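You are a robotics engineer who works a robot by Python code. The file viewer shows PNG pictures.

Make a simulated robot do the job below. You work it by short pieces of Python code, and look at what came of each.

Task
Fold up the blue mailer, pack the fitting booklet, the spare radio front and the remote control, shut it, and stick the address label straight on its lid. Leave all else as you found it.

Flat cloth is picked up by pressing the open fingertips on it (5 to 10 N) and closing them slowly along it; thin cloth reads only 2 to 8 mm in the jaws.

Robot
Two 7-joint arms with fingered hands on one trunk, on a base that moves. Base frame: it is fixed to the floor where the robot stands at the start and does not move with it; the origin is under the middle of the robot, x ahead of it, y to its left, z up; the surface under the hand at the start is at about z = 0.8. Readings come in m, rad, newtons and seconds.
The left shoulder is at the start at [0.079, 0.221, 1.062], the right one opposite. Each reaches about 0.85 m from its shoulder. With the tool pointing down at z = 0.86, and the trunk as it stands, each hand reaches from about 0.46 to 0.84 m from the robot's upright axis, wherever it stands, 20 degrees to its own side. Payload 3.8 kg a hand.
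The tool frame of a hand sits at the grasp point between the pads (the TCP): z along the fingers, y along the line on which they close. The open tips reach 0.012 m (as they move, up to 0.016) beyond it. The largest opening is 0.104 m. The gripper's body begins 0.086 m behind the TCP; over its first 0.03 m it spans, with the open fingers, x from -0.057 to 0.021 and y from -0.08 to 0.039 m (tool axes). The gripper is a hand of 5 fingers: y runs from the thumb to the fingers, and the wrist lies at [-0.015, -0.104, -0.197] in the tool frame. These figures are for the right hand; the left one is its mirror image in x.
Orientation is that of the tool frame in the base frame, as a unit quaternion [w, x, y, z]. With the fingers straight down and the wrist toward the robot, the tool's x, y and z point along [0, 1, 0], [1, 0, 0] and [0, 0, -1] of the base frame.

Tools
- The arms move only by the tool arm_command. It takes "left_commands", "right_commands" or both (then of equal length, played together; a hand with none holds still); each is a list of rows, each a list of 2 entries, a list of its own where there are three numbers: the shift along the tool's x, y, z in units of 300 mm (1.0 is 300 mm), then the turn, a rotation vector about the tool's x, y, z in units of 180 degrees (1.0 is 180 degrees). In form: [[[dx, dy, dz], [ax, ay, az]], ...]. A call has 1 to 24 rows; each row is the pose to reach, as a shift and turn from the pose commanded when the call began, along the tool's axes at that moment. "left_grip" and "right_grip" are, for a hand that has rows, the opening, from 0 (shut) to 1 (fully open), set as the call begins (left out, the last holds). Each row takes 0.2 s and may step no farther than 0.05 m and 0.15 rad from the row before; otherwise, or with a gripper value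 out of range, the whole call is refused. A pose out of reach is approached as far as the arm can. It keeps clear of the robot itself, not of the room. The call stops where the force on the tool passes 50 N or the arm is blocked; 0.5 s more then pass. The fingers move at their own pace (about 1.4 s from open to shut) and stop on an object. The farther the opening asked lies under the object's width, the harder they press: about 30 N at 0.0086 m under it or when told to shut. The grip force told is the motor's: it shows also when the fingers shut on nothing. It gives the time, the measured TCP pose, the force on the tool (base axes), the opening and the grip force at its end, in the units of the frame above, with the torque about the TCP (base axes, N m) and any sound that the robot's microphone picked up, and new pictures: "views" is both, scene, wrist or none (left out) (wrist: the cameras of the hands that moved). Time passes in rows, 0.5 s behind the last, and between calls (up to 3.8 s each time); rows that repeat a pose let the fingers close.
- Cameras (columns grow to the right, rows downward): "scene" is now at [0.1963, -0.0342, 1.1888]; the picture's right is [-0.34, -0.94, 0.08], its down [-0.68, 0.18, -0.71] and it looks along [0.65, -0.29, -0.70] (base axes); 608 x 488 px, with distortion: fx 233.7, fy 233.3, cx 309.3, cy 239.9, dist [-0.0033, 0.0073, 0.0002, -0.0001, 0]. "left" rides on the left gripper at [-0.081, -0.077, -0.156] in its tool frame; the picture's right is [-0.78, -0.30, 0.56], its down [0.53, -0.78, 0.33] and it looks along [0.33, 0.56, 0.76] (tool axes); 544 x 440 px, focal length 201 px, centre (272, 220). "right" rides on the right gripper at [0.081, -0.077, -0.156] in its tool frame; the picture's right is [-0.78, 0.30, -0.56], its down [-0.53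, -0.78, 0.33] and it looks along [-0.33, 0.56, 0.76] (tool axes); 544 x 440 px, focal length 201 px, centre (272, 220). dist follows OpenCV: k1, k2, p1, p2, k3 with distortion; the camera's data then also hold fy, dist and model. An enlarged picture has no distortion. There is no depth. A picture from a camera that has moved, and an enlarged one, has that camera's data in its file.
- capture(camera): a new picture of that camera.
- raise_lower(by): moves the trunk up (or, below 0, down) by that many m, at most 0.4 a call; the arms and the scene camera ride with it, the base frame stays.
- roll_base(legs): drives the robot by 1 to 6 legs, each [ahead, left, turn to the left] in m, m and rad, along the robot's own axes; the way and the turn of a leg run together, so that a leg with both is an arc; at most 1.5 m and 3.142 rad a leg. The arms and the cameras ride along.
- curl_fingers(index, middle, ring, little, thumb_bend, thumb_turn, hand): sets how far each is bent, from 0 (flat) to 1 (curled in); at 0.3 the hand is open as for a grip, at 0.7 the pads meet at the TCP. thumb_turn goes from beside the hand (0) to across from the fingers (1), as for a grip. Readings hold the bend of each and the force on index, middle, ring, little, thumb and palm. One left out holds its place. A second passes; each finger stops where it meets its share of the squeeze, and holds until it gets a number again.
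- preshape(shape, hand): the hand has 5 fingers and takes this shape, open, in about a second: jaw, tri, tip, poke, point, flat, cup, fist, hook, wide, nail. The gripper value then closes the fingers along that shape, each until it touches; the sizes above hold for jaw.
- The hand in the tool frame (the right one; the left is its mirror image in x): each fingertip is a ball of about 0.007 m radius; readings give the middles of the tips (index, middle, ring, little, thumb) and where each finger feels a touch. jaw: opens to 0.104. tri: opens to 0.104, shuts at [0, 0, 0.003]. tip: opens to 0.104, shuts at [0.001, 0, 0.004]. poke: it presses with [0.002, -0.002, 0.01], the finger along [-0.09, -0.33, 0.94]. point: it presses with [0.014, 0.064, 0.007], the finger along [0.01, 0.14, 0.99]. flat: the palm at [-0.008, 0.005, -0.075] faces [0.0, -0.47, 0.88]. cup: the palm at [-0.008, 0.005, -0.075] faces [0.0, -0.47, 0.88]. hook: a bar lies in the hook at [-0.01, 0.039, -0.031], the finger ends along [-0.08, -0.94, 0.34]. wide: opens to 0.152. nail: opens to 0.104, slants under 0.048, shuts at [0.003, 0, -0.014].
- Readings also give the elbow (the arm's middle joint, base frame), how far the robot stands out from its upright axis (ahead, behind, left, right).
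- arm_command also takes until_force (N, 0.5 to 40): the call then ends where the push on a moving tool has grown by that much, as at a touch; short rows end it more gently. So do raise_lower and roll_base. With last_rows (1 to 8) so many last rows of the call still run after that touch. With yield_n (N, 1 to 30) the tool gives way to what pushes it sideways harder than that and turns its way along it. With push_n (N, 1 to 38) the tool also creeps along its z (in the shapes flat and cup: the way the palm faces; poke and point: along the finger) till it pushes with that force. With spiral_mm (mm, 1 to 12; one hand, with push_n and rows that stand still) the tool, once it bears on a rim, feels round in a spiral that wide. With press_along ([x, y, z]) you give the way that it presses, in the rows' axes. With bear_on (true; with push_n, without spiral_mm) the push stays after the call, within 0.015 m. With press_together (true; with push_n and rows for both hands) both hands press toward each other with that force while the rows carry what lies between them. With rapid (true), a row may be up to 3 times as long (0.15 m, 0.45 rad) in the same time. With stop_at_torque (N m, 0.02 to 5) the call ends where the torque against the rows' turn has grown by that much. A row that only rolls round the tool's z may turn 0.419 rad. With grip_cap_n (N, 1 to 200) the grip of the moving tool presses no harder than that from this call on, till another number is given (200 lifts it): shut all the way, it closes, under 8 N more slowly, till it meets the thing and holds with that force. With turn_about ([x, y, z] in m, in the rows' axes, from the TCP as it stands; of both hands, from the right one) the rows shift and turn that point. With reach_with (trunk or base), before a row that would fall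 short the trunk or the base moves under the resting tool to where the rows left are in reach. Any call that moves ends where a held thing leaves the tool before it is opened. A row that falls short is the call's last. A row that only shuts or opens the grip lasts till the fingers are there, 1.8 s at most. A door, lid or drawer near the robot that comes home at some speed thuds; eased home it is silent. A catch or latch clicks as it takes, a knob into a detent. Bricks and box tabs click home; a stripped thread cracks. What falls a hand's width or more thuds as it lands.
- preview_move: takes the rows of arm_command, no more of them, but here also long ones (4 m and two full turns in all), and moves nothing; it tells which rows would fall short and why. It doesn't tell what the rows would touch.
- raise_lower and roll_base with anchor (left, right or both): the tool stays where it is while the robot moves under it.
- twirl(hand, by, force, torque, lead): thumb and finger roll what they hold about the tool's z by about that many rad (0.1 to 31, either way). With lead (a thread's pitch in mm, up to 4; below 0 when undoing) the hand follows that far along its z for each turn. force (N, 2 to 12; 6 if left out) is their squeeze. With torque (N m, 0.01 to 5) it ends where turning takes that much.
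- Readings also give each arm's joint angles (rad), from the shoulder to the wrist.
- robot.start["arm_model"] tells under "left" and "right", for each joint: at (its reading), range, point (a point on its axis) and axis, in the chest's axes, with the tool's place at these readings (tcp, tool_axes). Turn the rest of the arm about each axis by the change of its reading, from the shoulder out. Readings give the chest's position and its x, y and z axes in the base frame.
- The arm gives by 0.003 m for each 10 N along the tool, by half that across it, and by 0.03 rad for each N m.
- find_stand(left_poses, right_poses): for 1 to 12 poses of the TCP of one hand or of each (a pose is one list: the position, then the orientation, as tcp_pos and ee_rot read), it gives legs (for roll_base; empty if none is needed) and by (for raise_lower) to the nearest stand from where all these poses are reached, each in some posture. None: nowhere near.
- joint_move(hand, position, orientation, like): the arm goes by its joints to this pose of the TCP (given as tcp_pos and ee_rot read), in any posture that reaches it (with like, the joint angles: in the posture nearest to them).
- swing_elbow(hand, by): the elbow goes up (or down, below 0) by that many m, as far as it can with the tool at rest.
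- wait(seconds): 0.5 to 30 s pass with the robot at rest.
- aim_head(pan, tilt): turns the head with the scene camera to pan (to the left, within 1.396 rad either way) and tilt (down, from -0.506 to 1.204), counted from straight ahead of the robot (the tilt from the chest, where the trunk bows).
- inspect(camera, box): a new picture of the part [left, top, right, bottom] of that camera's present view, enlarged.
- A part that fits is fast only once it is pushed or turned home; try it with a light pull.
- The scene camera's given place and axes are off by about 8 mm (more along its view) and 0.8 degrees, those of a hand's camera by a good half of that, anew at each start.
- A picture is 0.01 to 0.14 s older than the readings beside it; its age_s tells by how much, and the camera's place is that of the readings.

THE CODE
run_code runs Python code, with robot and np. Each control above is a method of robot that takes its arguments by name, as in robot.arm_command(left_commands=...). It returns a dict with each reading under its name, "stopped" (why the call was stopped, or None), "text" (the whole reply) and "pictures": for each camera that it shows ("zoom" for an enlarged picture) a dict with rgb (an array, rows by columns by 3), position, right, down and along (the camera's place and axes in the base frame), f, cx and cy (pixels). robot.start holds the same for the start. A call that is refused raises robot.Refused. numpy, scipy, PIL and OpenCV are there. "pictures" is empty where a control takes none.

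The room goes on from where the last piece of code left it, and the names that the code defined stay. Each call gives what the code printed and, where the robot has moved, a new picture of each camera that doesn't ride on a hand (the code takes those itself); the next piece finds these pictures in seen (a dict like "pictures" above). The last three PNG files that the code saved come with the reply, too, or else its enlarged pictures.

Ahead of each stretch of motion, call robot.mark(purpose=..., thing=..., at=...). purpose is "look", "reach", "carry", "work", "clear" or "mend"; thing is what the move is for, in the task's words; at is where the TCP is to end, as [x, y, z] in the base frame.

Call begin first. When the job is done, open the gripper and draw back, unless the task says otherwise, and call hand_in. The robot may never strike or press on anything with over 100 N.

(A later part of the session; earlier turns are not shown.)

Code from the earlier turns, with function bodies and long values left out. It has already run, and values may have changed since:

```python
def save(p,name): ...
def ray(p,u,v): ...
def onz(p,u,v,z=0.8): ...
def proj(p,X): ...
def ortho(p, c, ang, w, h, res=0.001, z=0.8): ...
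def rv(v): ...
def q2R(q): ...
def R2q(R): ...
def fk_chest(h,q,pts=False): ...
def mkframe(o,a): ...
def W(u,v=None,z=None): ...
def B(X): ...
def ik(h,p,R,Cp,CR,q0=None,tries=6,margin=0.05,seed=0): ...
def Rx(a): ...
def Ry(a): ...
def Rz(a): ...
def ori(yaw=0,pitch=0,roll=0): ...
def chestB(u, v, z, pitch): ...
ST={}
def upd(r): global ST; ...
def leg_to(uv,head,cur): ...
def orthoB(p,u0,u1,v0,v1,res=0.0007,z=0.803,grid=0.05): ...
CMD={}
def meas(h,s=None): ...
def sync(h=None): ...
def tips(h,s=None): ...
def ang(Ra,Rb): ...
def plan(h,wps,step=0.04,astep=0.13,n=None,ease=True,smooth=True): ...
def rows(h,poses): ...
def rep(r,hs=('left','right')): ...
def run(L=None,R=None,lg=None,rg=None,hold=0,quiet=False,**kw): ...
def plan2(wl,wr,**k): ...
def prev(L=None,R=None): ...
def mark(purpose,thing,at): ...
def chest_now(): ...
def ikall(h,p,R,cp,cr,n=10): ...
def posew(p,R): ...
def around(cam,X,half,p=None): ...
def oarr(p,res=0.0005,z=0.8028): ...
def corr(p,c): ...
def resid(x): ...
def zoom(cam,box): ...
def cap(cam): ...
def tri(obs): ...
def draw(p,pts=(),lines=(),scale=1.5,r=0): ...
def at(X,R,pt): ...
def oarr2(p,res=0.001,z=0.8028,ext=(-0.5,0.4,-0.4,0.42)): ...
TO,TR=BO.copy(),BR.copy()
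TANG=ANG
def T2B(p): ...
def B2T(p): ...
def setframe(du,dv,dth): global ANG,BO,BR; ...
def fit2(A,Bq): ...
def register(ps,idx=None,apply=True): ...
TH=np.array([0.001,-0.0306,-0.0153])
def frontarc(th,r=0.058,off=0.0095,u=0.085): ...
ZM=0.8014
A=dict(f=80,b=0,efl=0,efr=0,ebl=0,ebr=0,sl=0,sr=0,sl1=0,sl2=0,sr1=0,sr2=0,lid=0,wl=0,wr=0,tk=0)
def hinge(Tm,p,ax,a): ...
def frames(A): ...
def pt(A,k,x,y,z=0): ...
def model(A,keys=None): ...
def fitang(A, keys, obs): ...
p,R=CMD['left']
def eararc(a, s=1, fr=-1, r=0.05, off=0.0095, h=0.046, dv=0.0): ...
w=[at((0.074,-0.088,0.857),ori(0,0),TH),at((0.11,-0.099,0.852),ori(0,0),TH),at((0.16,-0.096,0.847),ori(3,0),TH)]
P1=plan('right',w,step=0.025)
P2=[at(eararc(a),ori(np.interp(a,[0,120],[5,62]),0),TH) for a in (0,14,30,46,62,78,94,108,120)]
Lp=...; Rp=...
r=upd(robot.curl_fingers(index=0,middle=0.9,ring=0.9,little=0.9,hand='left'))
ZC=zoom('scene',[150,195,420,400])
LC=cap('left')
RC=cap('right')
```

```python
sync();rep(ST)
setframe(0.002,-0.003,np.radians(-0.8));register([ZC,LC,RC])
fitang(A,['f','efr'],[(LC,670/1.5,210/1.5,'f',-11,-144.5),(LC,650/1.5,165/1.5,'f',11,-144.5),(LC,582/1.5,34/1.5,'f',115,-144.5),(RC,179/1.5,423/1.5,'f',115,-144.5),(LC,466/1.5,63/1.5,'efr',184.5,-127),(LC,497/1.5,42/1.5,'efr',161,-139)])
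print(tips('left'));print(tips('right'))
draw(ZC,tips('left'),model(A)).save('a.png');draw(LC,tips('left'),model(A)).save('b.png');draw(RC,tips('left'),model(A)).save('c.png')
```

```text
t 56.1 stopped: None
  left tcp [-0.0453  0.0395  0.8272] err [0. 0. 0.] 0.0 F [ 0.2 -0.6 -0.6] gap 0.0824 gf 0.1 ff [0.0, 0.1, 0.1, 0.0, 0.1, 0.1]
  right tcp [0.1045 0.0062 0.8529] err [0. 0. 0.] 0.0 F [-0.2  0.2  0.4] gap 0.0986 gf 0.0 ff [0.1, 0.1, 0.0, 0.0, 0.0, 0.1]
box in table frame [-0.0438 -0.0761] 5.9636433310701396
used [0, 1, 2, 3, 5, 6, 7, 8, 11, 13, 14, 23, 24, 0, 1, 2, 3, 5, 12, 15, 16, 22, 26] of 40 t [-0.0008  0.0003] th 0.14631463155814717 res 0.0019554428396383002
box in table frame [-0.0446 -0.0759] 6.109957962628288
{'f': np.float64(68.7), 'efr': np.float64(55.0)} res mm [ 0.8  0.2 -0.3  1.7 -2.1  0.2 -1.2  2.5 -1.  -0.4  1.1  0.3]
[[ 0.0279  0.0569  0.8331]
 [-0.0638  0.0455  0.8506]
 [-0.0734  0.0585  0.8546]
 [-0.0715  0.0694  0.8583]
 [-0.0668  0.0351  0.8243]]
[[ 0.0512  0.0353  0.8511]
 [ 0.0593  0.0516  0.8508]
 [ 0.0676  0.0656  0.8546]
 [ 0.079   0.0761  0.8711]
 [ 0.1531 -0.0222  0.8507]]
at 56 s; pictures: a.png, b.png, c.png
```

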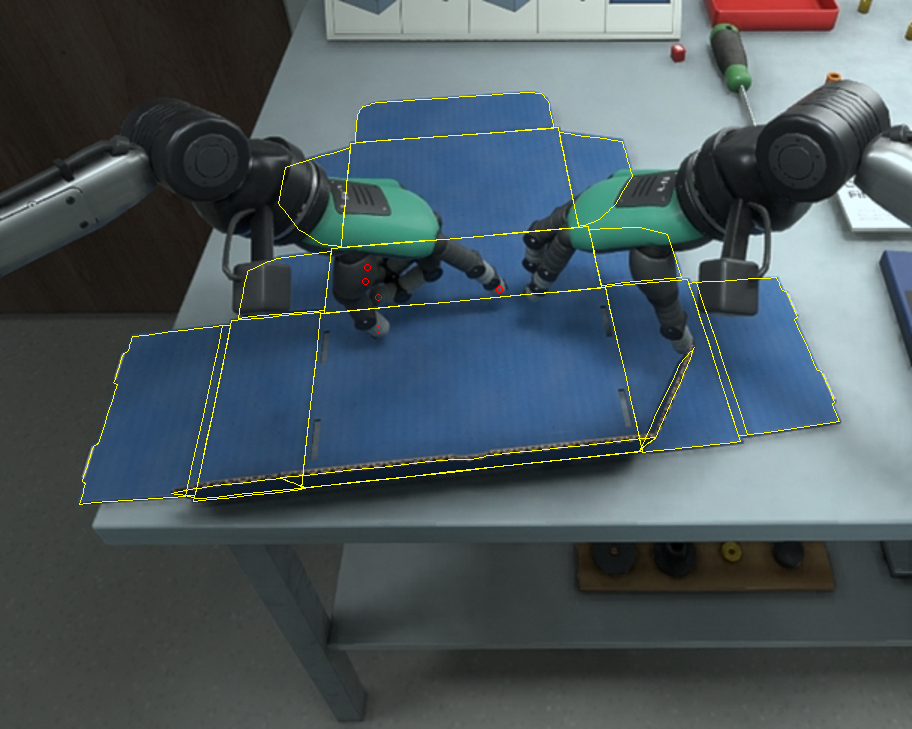

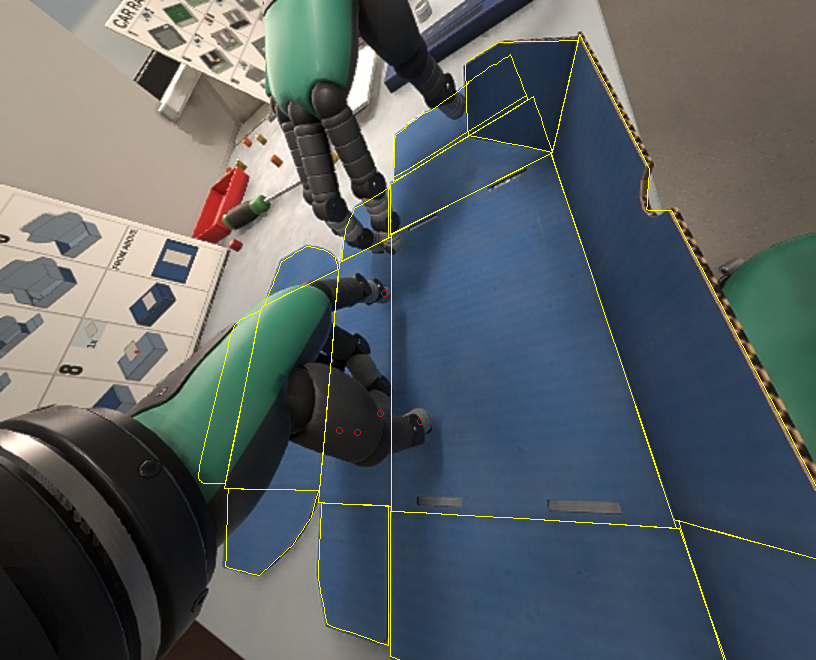

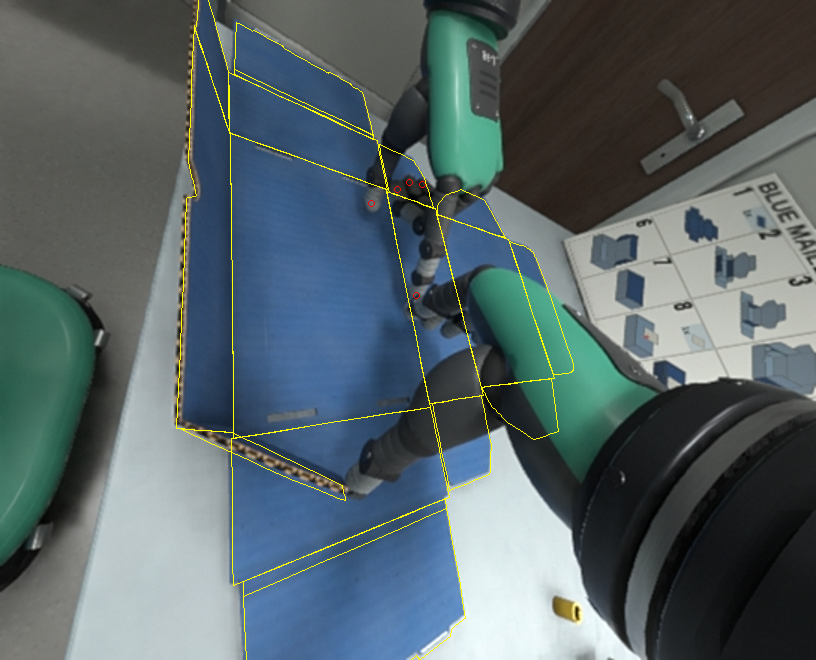

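```python
class Stop(Exception): pass
_run=run
def run(*a,ok=False,**k):
    r=_run(*a,**k)
    if r['stopped'] and not (ok or 'until_force' in k): raise Stop(r['stopped'])
    return r
sync()
mark('reach','blue mailer: pinch the front wall',(0.04,-0.0908,0.8453))
pr,Rr=CMD['right']
Lp,Rp=plan2([((-0.06,0.045,0.86),None),((-0.2,0.09,0.87),ori(-68,0,0)),((-0.36,0.15,0.85),ori(-62,0,0))],
            [(pr+[0,0.008,0.03],None),((0.085,-0.02,0.915),ori(42,7)),((0.04,-0.108,0.897),ori(0,21))])
prev(Lp,Rp)
r=run(Lp,Rp,rg=0.4)
print(r['left_fingertips'],r['left_bend']);print(tips('right'))
RC=cap('right');draw(RC,tips('right'),model(A)).save('c.png')
```

```text
every row is in reach
left fingertips at the last pose, as now bent (base frame): [[0.868, 0.604, 0.857], [0.864, 0.698, 0.874], [0.877, 0.705, 0.878], [0.888, 0.702, 0.882], [0.854, 0.701, 0.848]]
right fingertips at the last pose, as now bent (base frame): [[0.566, 0.344, 0.917], [0.564, 0.327, 0.917], [0.56, 0.312, 0.921], [0.547, 0.298, 0.936], [0.459, 0.364, 0.877]]
t 59.2 stopped: None
  left tcp [-0.3617  0.1527  0.8504] err [-1.7  2.7  0.4] 0.009 F [-1.1 -0.1 -0.4] gap 0.1051 gf 0.1 ff [0.1, 0.0, 0.0, 0.0, 0.0, 0.0]
  right tcp [ 0.0417 -0.1104  0.8996] err [ 1.7 -2.4  2.6] 0.005 F [ 0.3 -0.2 -0.2] gap 0.0421 gf 0.2 ff [0.1, 0.0, 0.0, 0.1, 0.0, 0.0]
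  > left joints allow a turn about the tool's z of: [0.175, -3.142]
  > right joints allow a turn about the tool's z of: [1.047, -5.061]
[[-0.012, 0.0955, -0.0238], [0.0093, -0.0141, -0.0385], [0.0236, -0.0167, -0.0436], [0.0343, -0.0156, -0.0492], [0.0002, -0.0209, 0.0029]] [0.0, 0.9, 0.9, 0.9, 0.62, 1.0]
[[ 0.035  -0.0831  0.9058]
 [ 0.0531 -0.0835  0.9067]
 [ 0.0683 -0.0833  0.9091]
 [ 0.0841 -0.0865  0.9218]
 [ 0.0415 -0.1365  0.8871]]
at 59 s; pictures: scene, c.png
```

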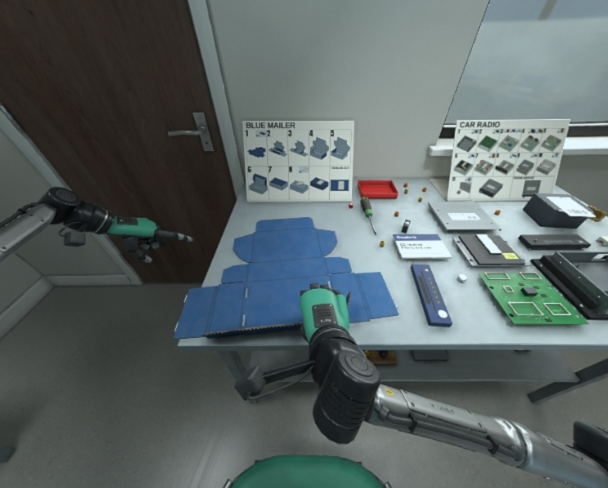

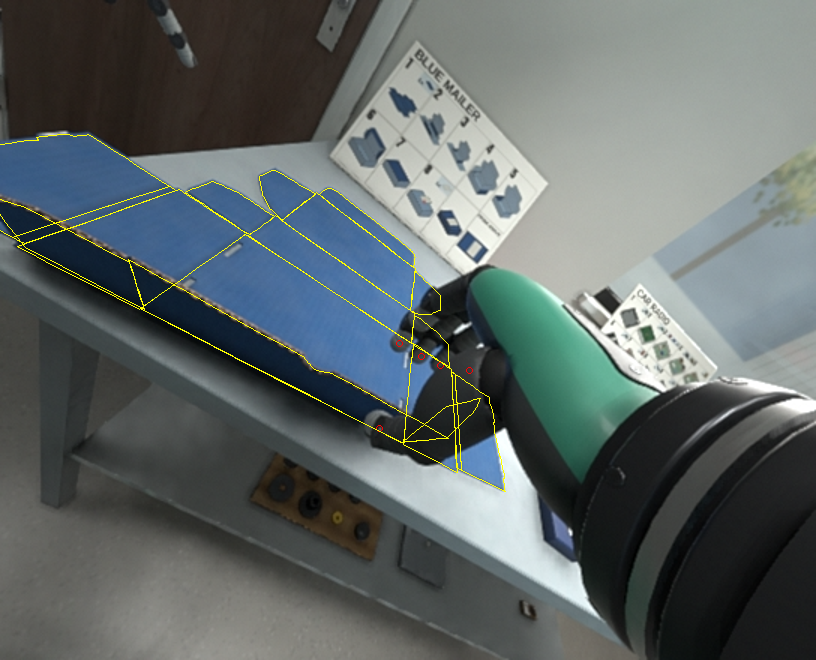

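```python
Rw=ori(0,21);pg=np.array([0.04,-0.0908,0.8453])
r=run(R=plan('right',[(pg,Rw)],step=0.02),quiet=True)
r=run(R=[CMD['right']],rg=0,grip_cap_n=12)
mark('carry','blue mailer: slide it to the table edge',pg+[-0.08,0,0])
r=run(R=plan('right',[(pg+[-0.08,0,0.001],Rw)],n=6))
setframe(-0.08,0,0)
ZC=zoom('scene',[130,195,400,400]);LC=cap('left');RC=cap('right');register([ZC,LC,RC])
draw(ZC,tips('left'),model(A)).save('a.png');draw(LC,tips('left'),model(A)).save('b.png')
print(T2B((-0.285,0.1,0)),T2B((-0.285,0,0)),T2B((-0.285,-0.189,0)),T2B((0,-0.189,0)))
```

```text
t 62.8 stopped: None
  left tcp [-0.3616  0.1528  0.8504] err [-1.6  2.8  0.4] 0.009 F [0.4 0.4 0.2] gap 0.1051 gf 0.1 ff [0.1, 0.0, 0.1, 0.0, 0.1, 0.0]
  right tcp [ 0.0402 -0.0952  0.8475] err [ 0.2 -4.4  2.2] 0.007 F [0.4 0.2 0.5] gap 0.0002 gf 11.9 ff [3.7, 0.9, 1.7, 1.4, 7.9, 0.0]
  > right_touch: [[0.007, 0.0007, 0.0047], [-0.0107, 0.0014, 0.0038], [-0.0284, 0.0012, 0.0001], [-0.0429, -0.0006, -0.0104], [-0.0003, -0.0016, 0.0027]]
  > right joints allow a turn about the tool's z of: [1.396, -5.236]
t 64.4 stopped: None
  left tcp [-0.3617  0.1529  0.8504] err [-1.7  2.9  0.4] 0.009 F [-0.  -0.4 -0.1] gap 0.1051 gf 0.0 ff [0.0, 0.0, 0.1, 0.0, 0.0, 0.1]
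  right tcp [-0.0398 -0.0945  0.8461] err [ 0.2 -3.7 -0.2] 0.004 F [ 0.  -0.2  0.5] gap 0.0002 gf 12.0 ff [9.9, 1.5, 0.2, 0.0, 11.5, 0.0]
  > right_touch: [[0.008, 0.0042, 0.0049], [-0.0097, 0.0005, 0.0036], -, -, [0.0, -0.0013, 0.0027]]
  > right joints allow a turn about the tool's z of: [1.047, -4.887]
box in table frame [-0.1242 -0.0844] 6.109957962628288
used [17] of 1 t [-0.003 -0.004] th 0.0 res 0.0
box in table frame [-0.1267 -0.0887] 6.109957962628288
[-0.1373  0.2045  0.    ] [-0.1479  0.105   0.    ] [-0.168  -0.0829  0.    ] [ 0.1153 -0.1132  0.    ]
at 64 s; pictures: scene, a.png, b.png
```

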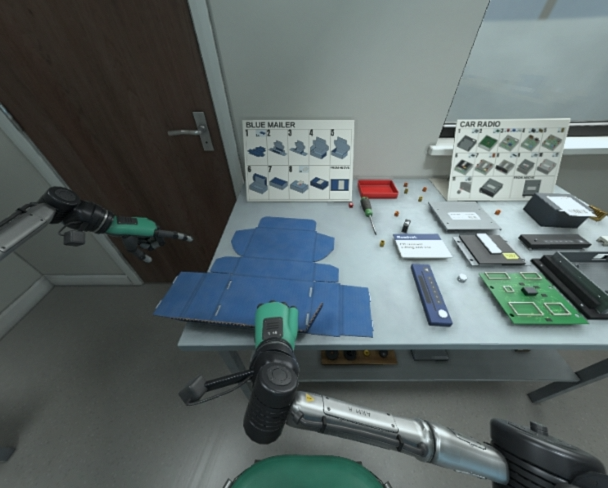

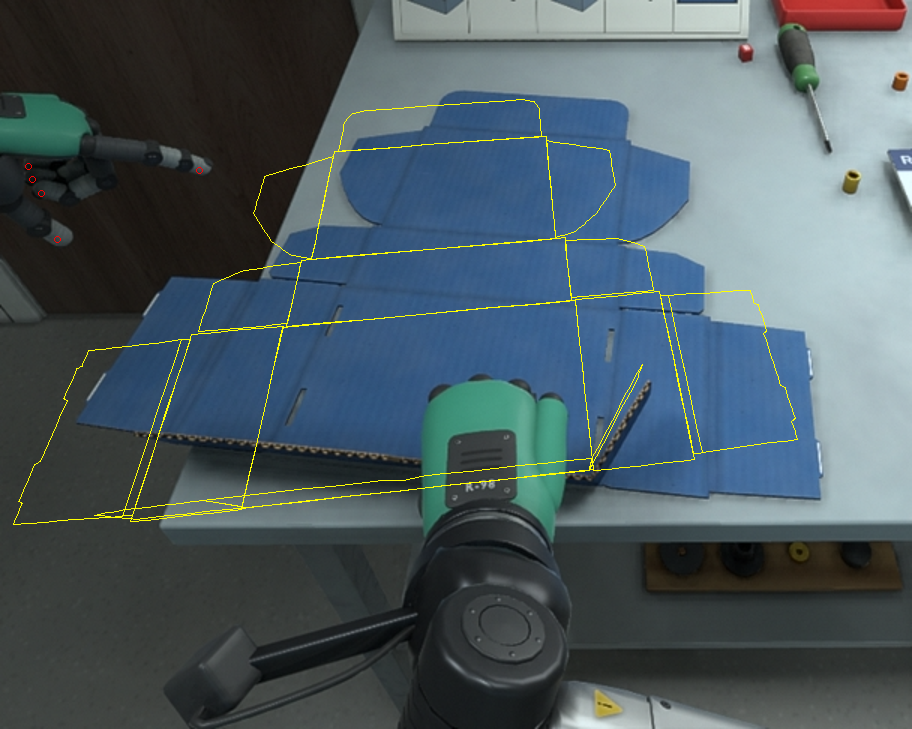

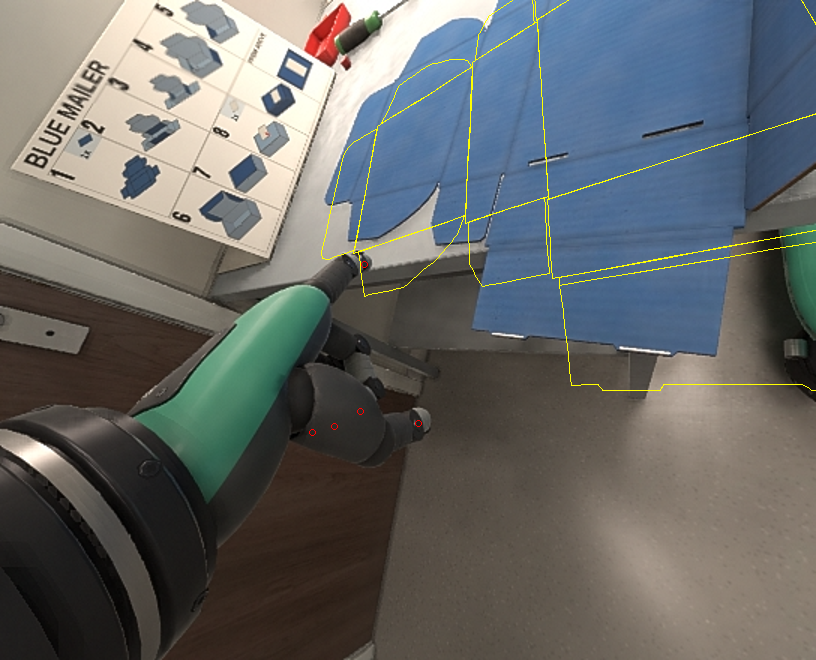

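```python
def setpts(obs):
    # obs: (picture,u,v,(x,y,z) in box frame)
    Q=[B(onz(p,u,v,X[2]))[:2] for p,u,v,X in obs];t,th,e=fit2([X[:2] for *_,X in obs],Q);print('res',e);setframe(t[0],t[1],th)
zc=0.8028
setpts([(ZC,690/1.5,162/1.5,(0.1685,0.259,zc)),(ZC,821/1.5,498/1.5,(0.265,-0.068,zc)),(ZC,172/1.5,278/1.5,(-0.265,0.068,zc)),(ZC,356/1.5,138/1.5,(-0.1685,0.259,zc))])
register([ZC,LC,RC])
draw(ZC,tips('right'),model(A)).save('a.png');draw(LC,tips('left'),model(A)).save('b.png')
print(meas('right'),B2T(meas('right')[0]),B2T((-0.1685,0.22,0)))
```

```text
res [0.0015 0.0019 0.0017 0.0033]
box in table frame [-0.1047 -0.0728] -6.404219984817196
used [0, 1, 2, 5, 6, 8, 12, 13, 14, 15, 16, 17, 19, 21, 22, 23, 24, 25, 0, 1, 7, 8, 11, 12, 16, 19, 22, 24, 25, 26, 8, 19] of 50 t [-0.0002 -0.0014] th 0.06036128019560678 res 0.0019065700894666873
box in table frame [-0.1051 -0.0742] -6.3438587046215895
(array([ 0.0418, -0.0958,  0.8461]), array([[-0.9766, -0.2   , -0.0789],
       [-0.215 ,  0.913 ,  0.3467],
       [ 0.0027,  0.3555, -0.9347]])) [-0.0741 -0.1741  0.8461] [-0.2482  0.163   0.    ]
at 64 s; pictures: a.png, b.png
```

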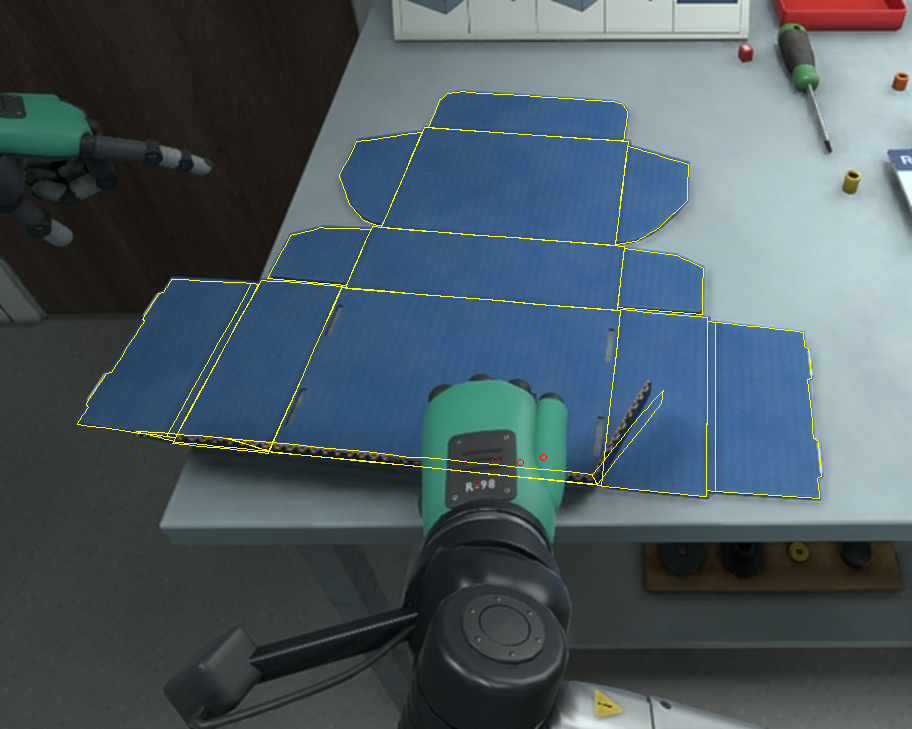

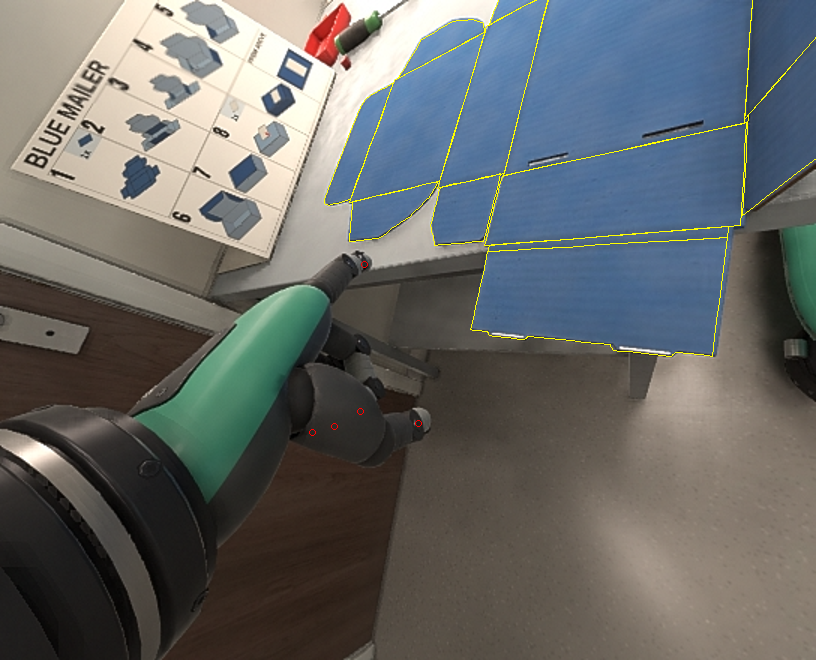

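```python
p,R=CMD['right']
r=run(R=plan('right',[(p+[-0.004,0,0],Rz(13)@R)],n=6),rg=0,grip_cap_n=28)
ZC=zoom('scene',[130,195,400,400]);LC=cap('left');RC=cap('right')
draw(ZC,tips('right'),model(A)).save('a.png')
```

```text
t 65.8 stopped: None
  left tcp [-0.3259  0.0763  0.8505] err [-2.2  2.5  0.5] 0.009 F [0.  0.1 0.7] gap 0.1051 gf 0.1 ff [0.0, 0.1, 0.0, 0.0, 0.0, 0.0]
  right tcp [ 0.0374 -0.0948  0.8491] err [ 0.6 -2.6  2.8] 0.003 F [-0.   0.3 -1.1] gap 0.0002 gf 28.0 ff [19.3, 5.2, 1.2, 0.0, 25.9, 0.0]
  > right_touch: [[0.0074, 0.0054, 0.0049], [-0.0085, -0.0005, 0.0019], [-0.0247, -0.0046, -0.0009], -, [0.0003, 0.0001, 0.0032]]
  > right joints allow a turn about the tool's z of: [1.222, -4.712]
at 66 s; pictures: scene, a.png
```

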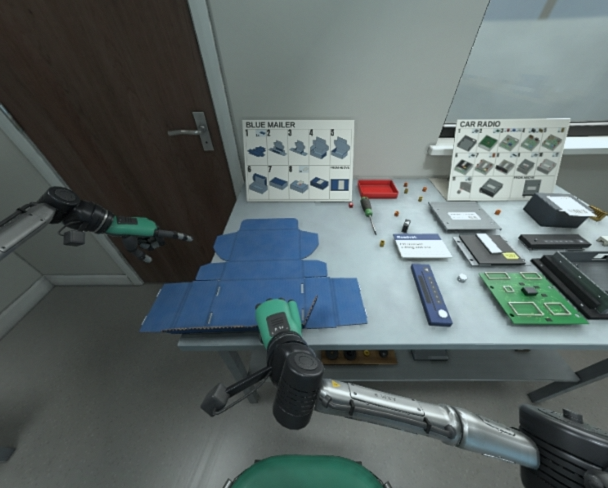

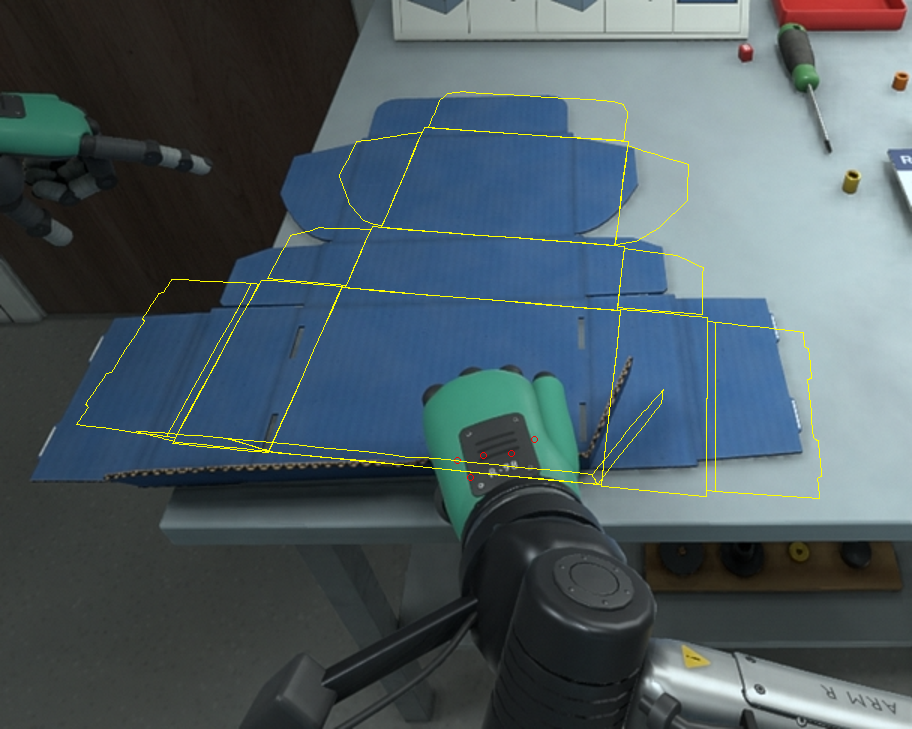

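```python
setpts([(ZC,637/1.5,149/1.5,(0.1685,0.259,zc)),(ZC,801/1.5,452/1.5,(0.265,-0.068,zc+0.004)),(ZC,116/1.5,319/1.5,(-0.265,0.068,zc+0.003)),(ZC,294/1.5,156/1.5,(-0.1685,0.259,zc))])
print(B2T((-0.1685,0.22,0)))
p,R=CMD['right']
r=run(R=plan('right',[(p+[-0.008,0,-0.004],Rz(5)@R)],n=3))
mark('clear','blue mailer: let go of the front wall',p+[0,-0.015,0.045])
p,R=CMD['right']
r=run(R=[(p,R)]*3+plan('right',[(p+R@[0,0,-0.05],R)],n=3),rg=0.25,grip_cap_n=200)
setframe(-0.014,-0.002,np.radians(4))
ZC=zoom('scene',[130,195,400,400]);LC=cap('left');RC=cap('right');register([ZC,LC,RC])
draw(ZC,tips('right'),model(A)).save('a.png');draw(LC,tips('left'),model(A)).save('b.png');draw(RC,tips('right'),model(A)).save('c.png')
print(B2T((-0.1685,0.22,0)))
```

```text
res [0.0028 0.0025 0.0043 0.0046]
box in table frame [-0.1218 -0.079 ] 1.663423325483927
[-0.2966  0.136   0.    ]
t 66.8 stopped: None
  left tcp [-0.295   0.1249  0.8507] err [-1.7  2.4  0.7] 0.009 F [-0.6 -0.6  0.3] gap 0.1051 gf 0.2 ff [0.0, 0.1, 0.1, 0.1, 0.0, 0.1]
  right tcp [ 0.0332 -0.0943  0.8466] err [ 0.8 -2.1  4.3] 0.003 F [ 0.6 -1.   3.2] gap 0.0002 gf 27.7 ff [22.7, 4.5, 0.3, 0.1, 26.5, 0.0]
  > right_touch: [[0.0071, 0.0048, 0.0046], [-0.009, -0.0002, 0.0031], [-0.024, -0.0059, -0.0008], -, [0.0, 0.0001, 0.0035]]
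  > right joints allow a turn about the tool's z of: [1.396, -4.712]
t 69.4 stopped: None
  left tcp [-0.2951  0.1251  0.8504] err [-1.7  2.7  0.4] 0.009 F [ 0.1 -0.6 -0.2] gap 0.1051 gf 0.1 ff [0.1, 0.1, 0.0, 0.1, 0.0, 0.0]
  right tcp [ 0.0414 -0.1118  0.8919] err [ 2.1 -3.   2.9] 0.005 F [ 0.7 -0.2 -0.4] gap 0.0253 gf 0.1 ff [0.0, 0.1, 0.0, 0.1, 0.0, 0.0]
  > right joints allow a turn about the tool's z of: [1.222, -4.712]
box in table frame [-0.1357 -0.0814] 5.663423325483926
used [0, 1, 2, 5, 6, 8, 13, 14, 15, 16, 17, 21, 23, 24, 0, 1, 11, 12, 16, 19, 21, 22, 24, 25, 26] of 46 t [0.0026 0.0007] th -1.6889649329550172 res 0.001907332954917927
box in table frame [-0.1332 -0.0804] 3.974458392528908
[-0.3166  0.1274  0.    ]
at 69 s; pictures: scene, a.png, b.png, c.png
```

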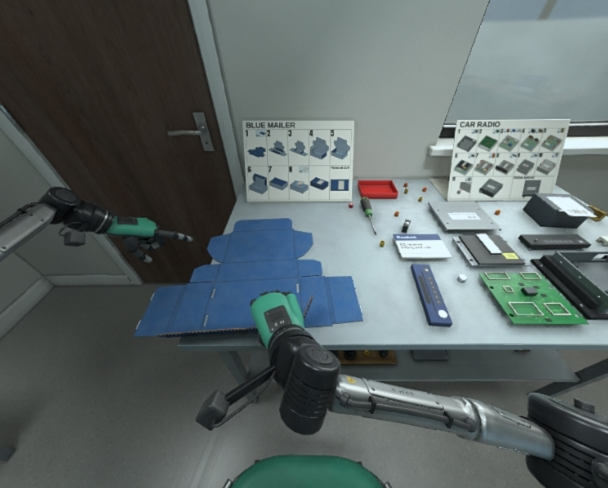

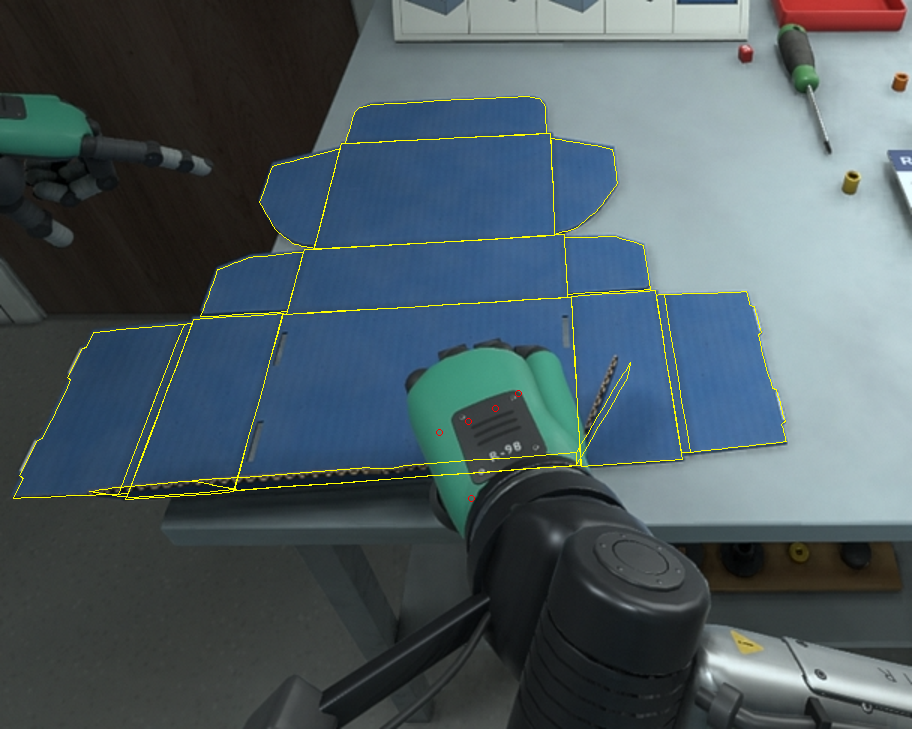

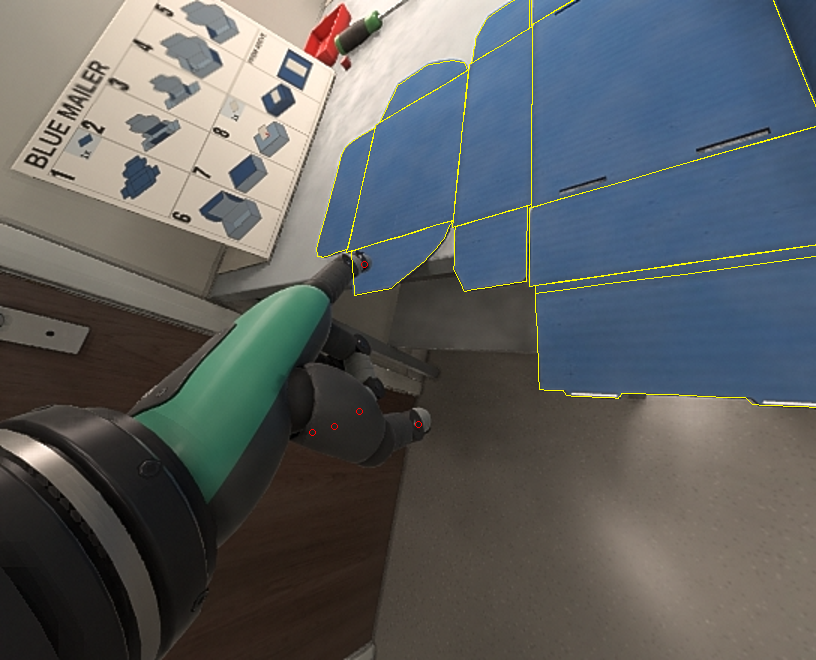

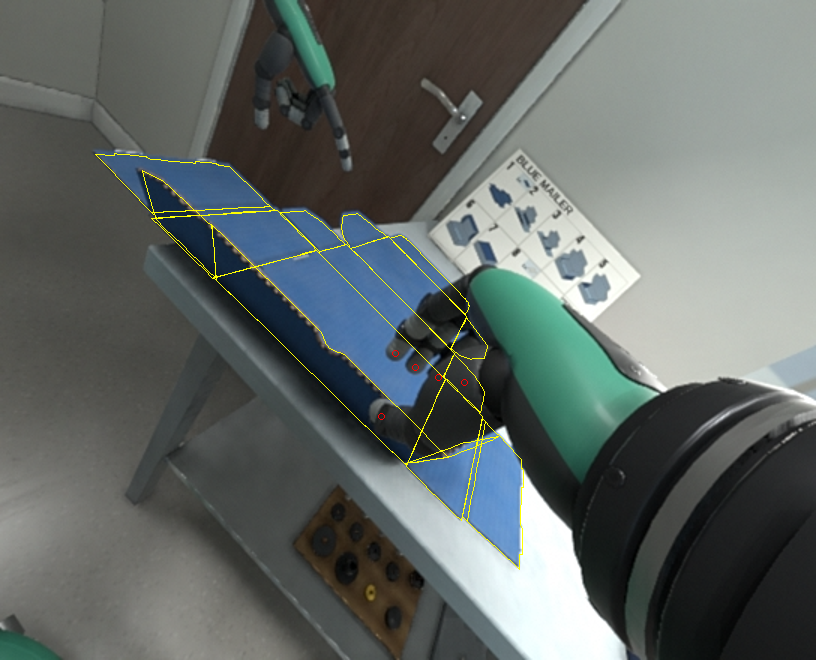

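```python
A['efr']=66
IX=np.array([-0.012,0.0955,-0.0238])
def backarc(a,r,u,off=0.010):
    a=np.radians(a);return np.array([u,0.074+r*np.cos(a)+off*np.sin(a),ZM+r*np.sin(a)-off*np.cos(a)])
mark('reach','blue mailer: lid wing and base',(0.035,-0.028,0.815))
Rl=ori(-60,10)
Lp,Rp=plan2([at((-0.2,0.21,0.81),ori(-60,7),IX),at((-0.185,0.217,0.787),Rl,IX),at((-0.153,0.235,0.784),Rl,IX)],[((0.038,-0.09,0.9),ori(14,14)),((0.035,-0.04,0.88),ori(8,5)),((0.035,-0.028,0.817),ori(5,0))],step=0.025)
prev(Lp,Rp)
r=run(Lp,Rp,rg=0.0)
r=run(R=[CMD['right']]*4,push_n=18,bear_on=True)
print(tips('left')[0],tips('right'))
P=[at(backarc(a,0.159,-0.152,0.012),ori(np.interp(a,[0,90],[-60,-92]),np.interp(a,[0,90],[10,0])),IX) for a in (2,8,17,28,40,52,64,75,84,90)]
prev(L=P)
save(around('left',tips('left')[0],80),'a.png')
```

```text
left hand would fall short: row 2, 3, 4, 5, 6, 7, 8 (row 2: the arm is stretched; short by 0.004 m and 0.0 rad; the last pose is in reach with the trunk moved by -0.2 m; with reach_with the robot looks for a place from which the rows are in reach)
left fingertips at the last pose, as now bent (base frame): [[0.922, 0.534, 0.785], [0.915, 0.647, 0.781], [0.928, 0.654, 0.785], [0.939, 0.656, 0.791], [0.906, 0.644, 0.738]]
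right fingertips at the last pose, as now bent (base frame): [[0.636, 0.426, 0.815], [0.633, 0.409, 0.815], [0.63, 0.393, 0.819], [0.629, 0.379, 0.831], [0.594, 0.428, 0.816]]
t 70.4 stopped: None
  left tcp [-0.2832  0.1522  0.8233] err [-46.3 -48.2  79.3] 0.13 F [-0.   0.1 -0.4] gap 0.1051 gf 0.0 ff [0.0, 0.0, 0.1, 0.0, 0.0, 0.0]
  right tcp [ 0.0398 -0.0927  0.9024] err [  4.8 -64.7  85.4] 0.285 F [0.6 0.4 0. ] gap 0.0001 gf 0.0 ff [0.1, 0.0, 0.0, 0.0, 0.1, 0.1]
  > left hand out of reach, approached as far as the arm can: row 2 (row 2: the arm is stretched; short by 0.004 m and 0.0 rad)
  > left joints allow a turn about the tool's z of: [0.0, 0.0]
  > right joints allow a turn about the tool's z of: [0.873, -4.363]
t 71.6 stopped: None
  left tcp [-0.2832  0.1527  0.8228] err [-46.3 -47.7  78.8] 0.134 F [-0.1 -0.3  0.3] gap 0.1051 gf 0.0 ff [0.1, 0.0, 0.0, 0.1, 0.1, 0.0]
  right tcp [ 0.0384 -0.0856  0.8798] err [  3.4 -57.6  62.8] 0.291 F [-0.5 -0.4  0.7] gap 0.0001 gf 30.0 ff [0.0, 0.1, 0.0, 0.1, 0.1, 0.0]
  > right joints allow a turn about the tool's z of: [1.047, -4.363]
[-0.1955  0.1898  0.8504] [[ 0.0315 -0.0834  0.8768]
 [ 0.0495 -0.0795  0.8782]
 [ 0.0643 -0.0752  0.8795]
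 [ 0.0787 -0.0726  0.8923]
 [ 0.0405 -0.0831  0.8805]]
left hand would fall short: row 3, 4 (row 3: the arm is stretched; short by 0.015 m and 0.035 rad; another posture of the arm reaches the last pose; with reach_with the robot looks for a place from which the rows are in reach)
left fingertips at the last pose, as now bent (base frame): [[0.75, 0.602, 1.036], [0.804, 0.698, 1.062], [0.819, 0.696, 1.067], [0.829, 0.69, 1.071], [0.796, 0.713, 1.022]]
at 72 s; pictures: scene, a.png
```

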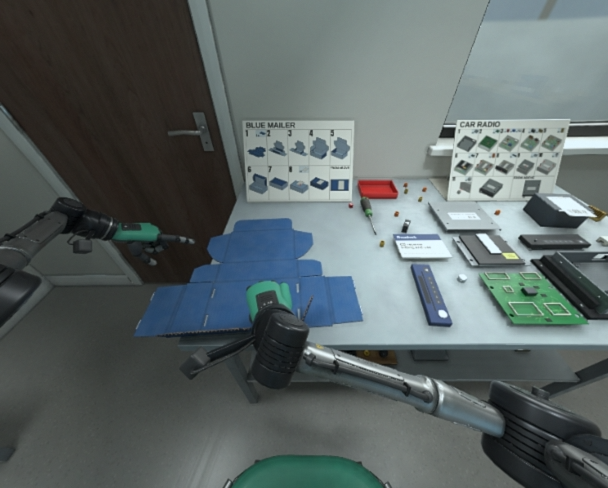

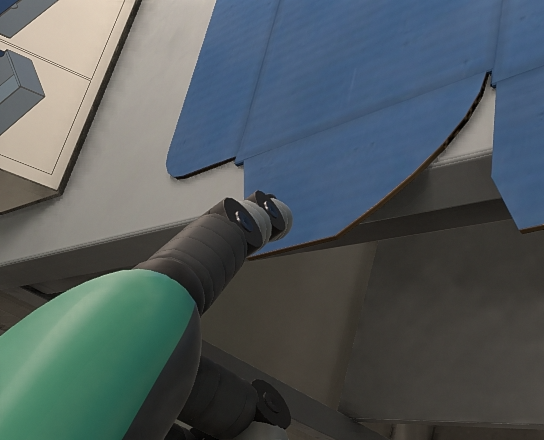

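```python
def prevtxt(L=None,R=None):
    a={}
    d={h:list(x) for h,x in (('left',L),('right',R)) if x is not None};n=max(len(x) for x in d.values())
    for h,x in d.items():
        x=x+[x[-1]]*(n-len(x));idx=np.unique(np.linspace(0,n-1,min(24,n)).round().astype(int))
        a[h+'_commands']=rows(h,[x[i] for i in idx])
    return robot.preview_move(**a)['text'].split('\nleft fingertips')[0].split('\nright fingertips')[0]
def prev(L=None,R=None): print(prevtxt(L,R))
def run(L=None,R=None,ok=False,**k):
    t=prevtxt(L,R)
    if 'every row is in reach' not in t and 'reach_with' not in k: raise Stop('preview: '+t)
    r=_run(L,R,**k)
    if 'out of reach' in r['text']: sync();raise Stop('fell short')
    if r['stopped'] and not (ok or 'until_force' in k): sync();raise Stop(r['stopped'])
    return r
def robT():
    x,y,h=ST['robot x, y, heading'];return TR.T@(np.array([x,y,0])-TO),np.degrees(h-TANG)
print(robT())
mark('reach','blue mailer: lid wing',(-0.237,0.2,0.744))
r=upd(robot.roll_base(legs=[[0.02,0.13,0.018]],anchor='both'));sync();rep(r);print(robT())
Rl=ori(-48,10)
Lp,Rp=plan2([at((-0.19,0.205,0.81),ori(-52,7),IX),at((-0.18,0.215,0.787),Rl,IX),at((-0.153,0.24,0.783),Rl,IX)],[((0.036,-0.05,0.875),ori(10,7)),((0.035,-0.028,0.817),ori(5,0))],step=0.025)
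P=[at(backarc(a,np.interp(a,[0,90],[0.165,0.158]),-0.152,0.012),ori(np.interp(a,[0,25,90],[-48,-55,-92]),np.interp(a,[0,90],[10,0])),IX) for a in (2,8,17,27,37,47,57,66,75,83,90)]
prev(Lp+P,Rp)
ZC=zoom('scene',[190,195,440,400]);register([ZC],apply=False)
```

```text
(array([ 0.0014, -0.5517,  0.    ]), np.float64(-1.0084057194302491))
t 75.5 stopped: None
  left tcp [-0.2798  0.1518  0.8241] err [0. 0. 0.] 0.0 F [ 0.6 -0.2  0.6] gap 0.1051 gf 0.0 ff [0.0, 0.0, 0.0, 0.0, 0.1, 0.0]
  right tcp [ 0.0395 -0.0833  0.866 ] err [0. 0. 0.] 0.0 F [ 0.4 -0.4  1.1] gap 0.0001 gf 29.6 ff [0.0, 0.0, 0.1, 0.0, 0.1, 0.0]
(array([-0.1304, -0.5306,  0.    ]), np.float64(-0.32085636527326067))
every row is in reach
used [0, 1, 5, 6, 7, 8, 11, 13, 14, 15, 16, 17, 19, 21, 22, 23, 24, 25] of 20 t [-0.0007  0.0005] th -0.08303560803297257 res 0.0019657684087398953
at 75 s; pictures: scene, 185_zoom.png
```

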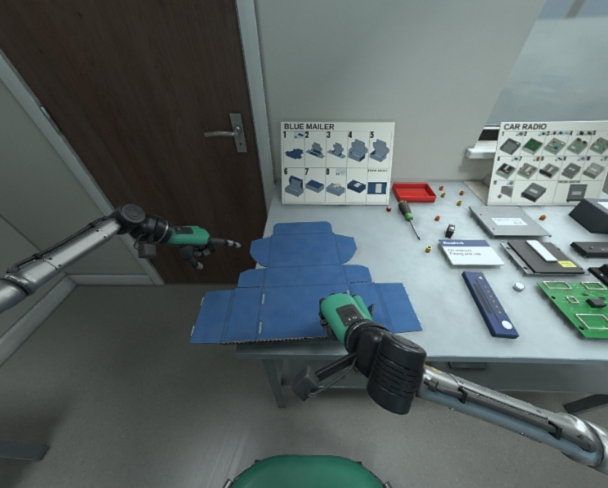

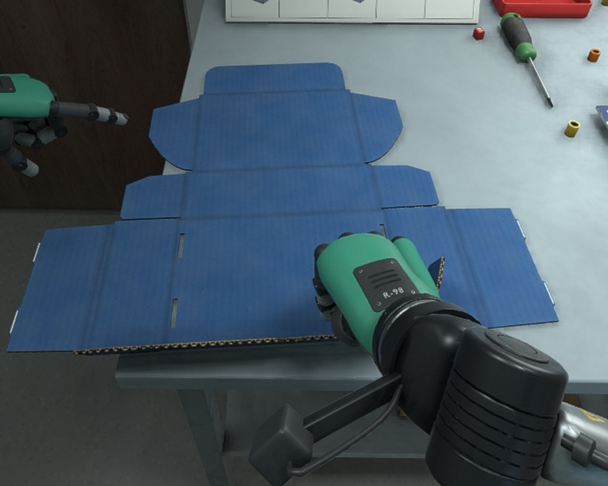

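```python
r=run(Lp,Rp)
r=run(R=[CMD['right']]*4,push_n=18,bear_on=True)
print(tips('left')[0],tips('right'))
save(around('left',tips('left')[0],80),'a.png')
```

```text
t 77.2 stopped: None
  left tcp [-0.2261  0.1879  0.7427] err [ 1.7 -0.9 -0.3] 0.005 F [ 0.1 -0.1  0.4] gap 0.1051 gf 0.2 ff [0.3, 0.0, 0.0, 0.0, 0.0, 0.0]
  right tcp [ 0.0358 -0.0272  0.815 ] err [ 0.8  0.8 -2. ] 0.009 F [-0.2  0.3  0.2] gap 0.0001 gf 30.0 ff [0.0, 0.1, 0.0, 0.0, 0.1, 0.0]
  > left_touch: [[-0.0159, 0.0861, -0.0451], -, -, -, -]
  > left joints allow a turn about the tool's z of: [0.349, -0.175]
  > right joints allow a turn about the tool's z of: [1.222, -4.014]
t 78.5 stopped: None
  left tcp [-0.2258  0.1875  0.7431] err [ 2.  -1.2  0.1] 0.003 F [ 0.1 -0.6  0.4] gap 0.106 gf 0.1 ff [0.0, 0.0, 0.0, 0.0, 0.0, 0.0]
  right tcp [ 0.0361 -0.0263  0.8148] err [ 1.1  1.7 -2.2] 0.01 F [ 1.7  0.8 17.2] gap 0.0001 gf 29.9 ff [0.0, 0.1, 0.1, 0.0, 0.0, 0.1]
  > right joints allow a turn about the tool's z of: [1.222, -4.014]
[-0.1509  0.2412  0.7846] [[ 0.0295 -0.0258  0.8115]
 [ 0.0481 -0.0226  0.8124]
 [ 0.0634 -0.0204  0.8135]
 [ 0.0779 -0.0172  0.8261]
 [ 0.0385 -0.0239  0.8147]]
at 79 s; pictures: scene, a.png
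```

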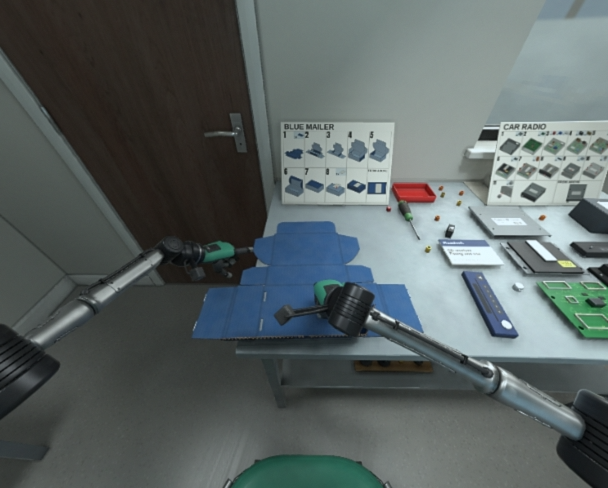

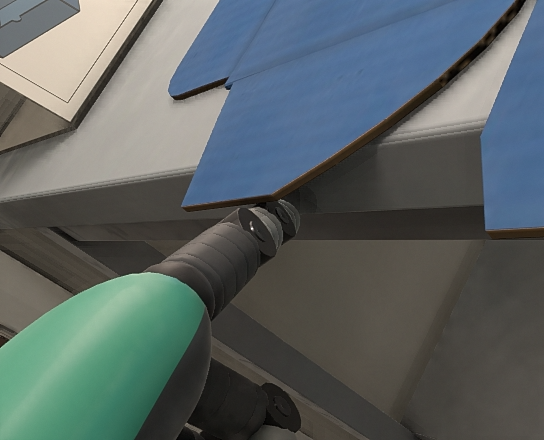

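```python
ZC=zoom('scene',[180,195,440,400]);LC=cap('left');RC=cap('right');register([ZC,LC,RC])
draw(ZC,tips('left'),model(A)).save('a.png');draw(around('left',tips('left')[0],120),tips('left'),model(A)).save('b.png');draw(RC,tips('right'),model(A)).save('c.png')
print(tips('left')[0],tips('right'),T2B((-0.285,0.14,0)))
```

```text
used [0, 1, 5, 6, 8, 11, 13, 14, 15, 16, 17, 21, 23, 24, 26, 7, 16, 19, 22, 0, 1, 14, 16, 19] of 46 t [0.0032 0.0022] th -1.6587126553121883 res 0.0019574807381780314
box in table frame [-0.1302 -0.0779] 2.3157457372167203
[-0.1609  0.2344  0.7846] [[ 0.0271 -0.0272  0.8115]
 [ 0.0456 -0.0235  0.8124]
 [ 0.0608 -0.0209  0.8135]
 [ 0.0752 -0.0172  0.8261]
 [ 0.0361 -0.0251  0.8147]] [-0.1459  0.224   0.    ]
at 79 s; pictures: a.png, b.png, c.png
```

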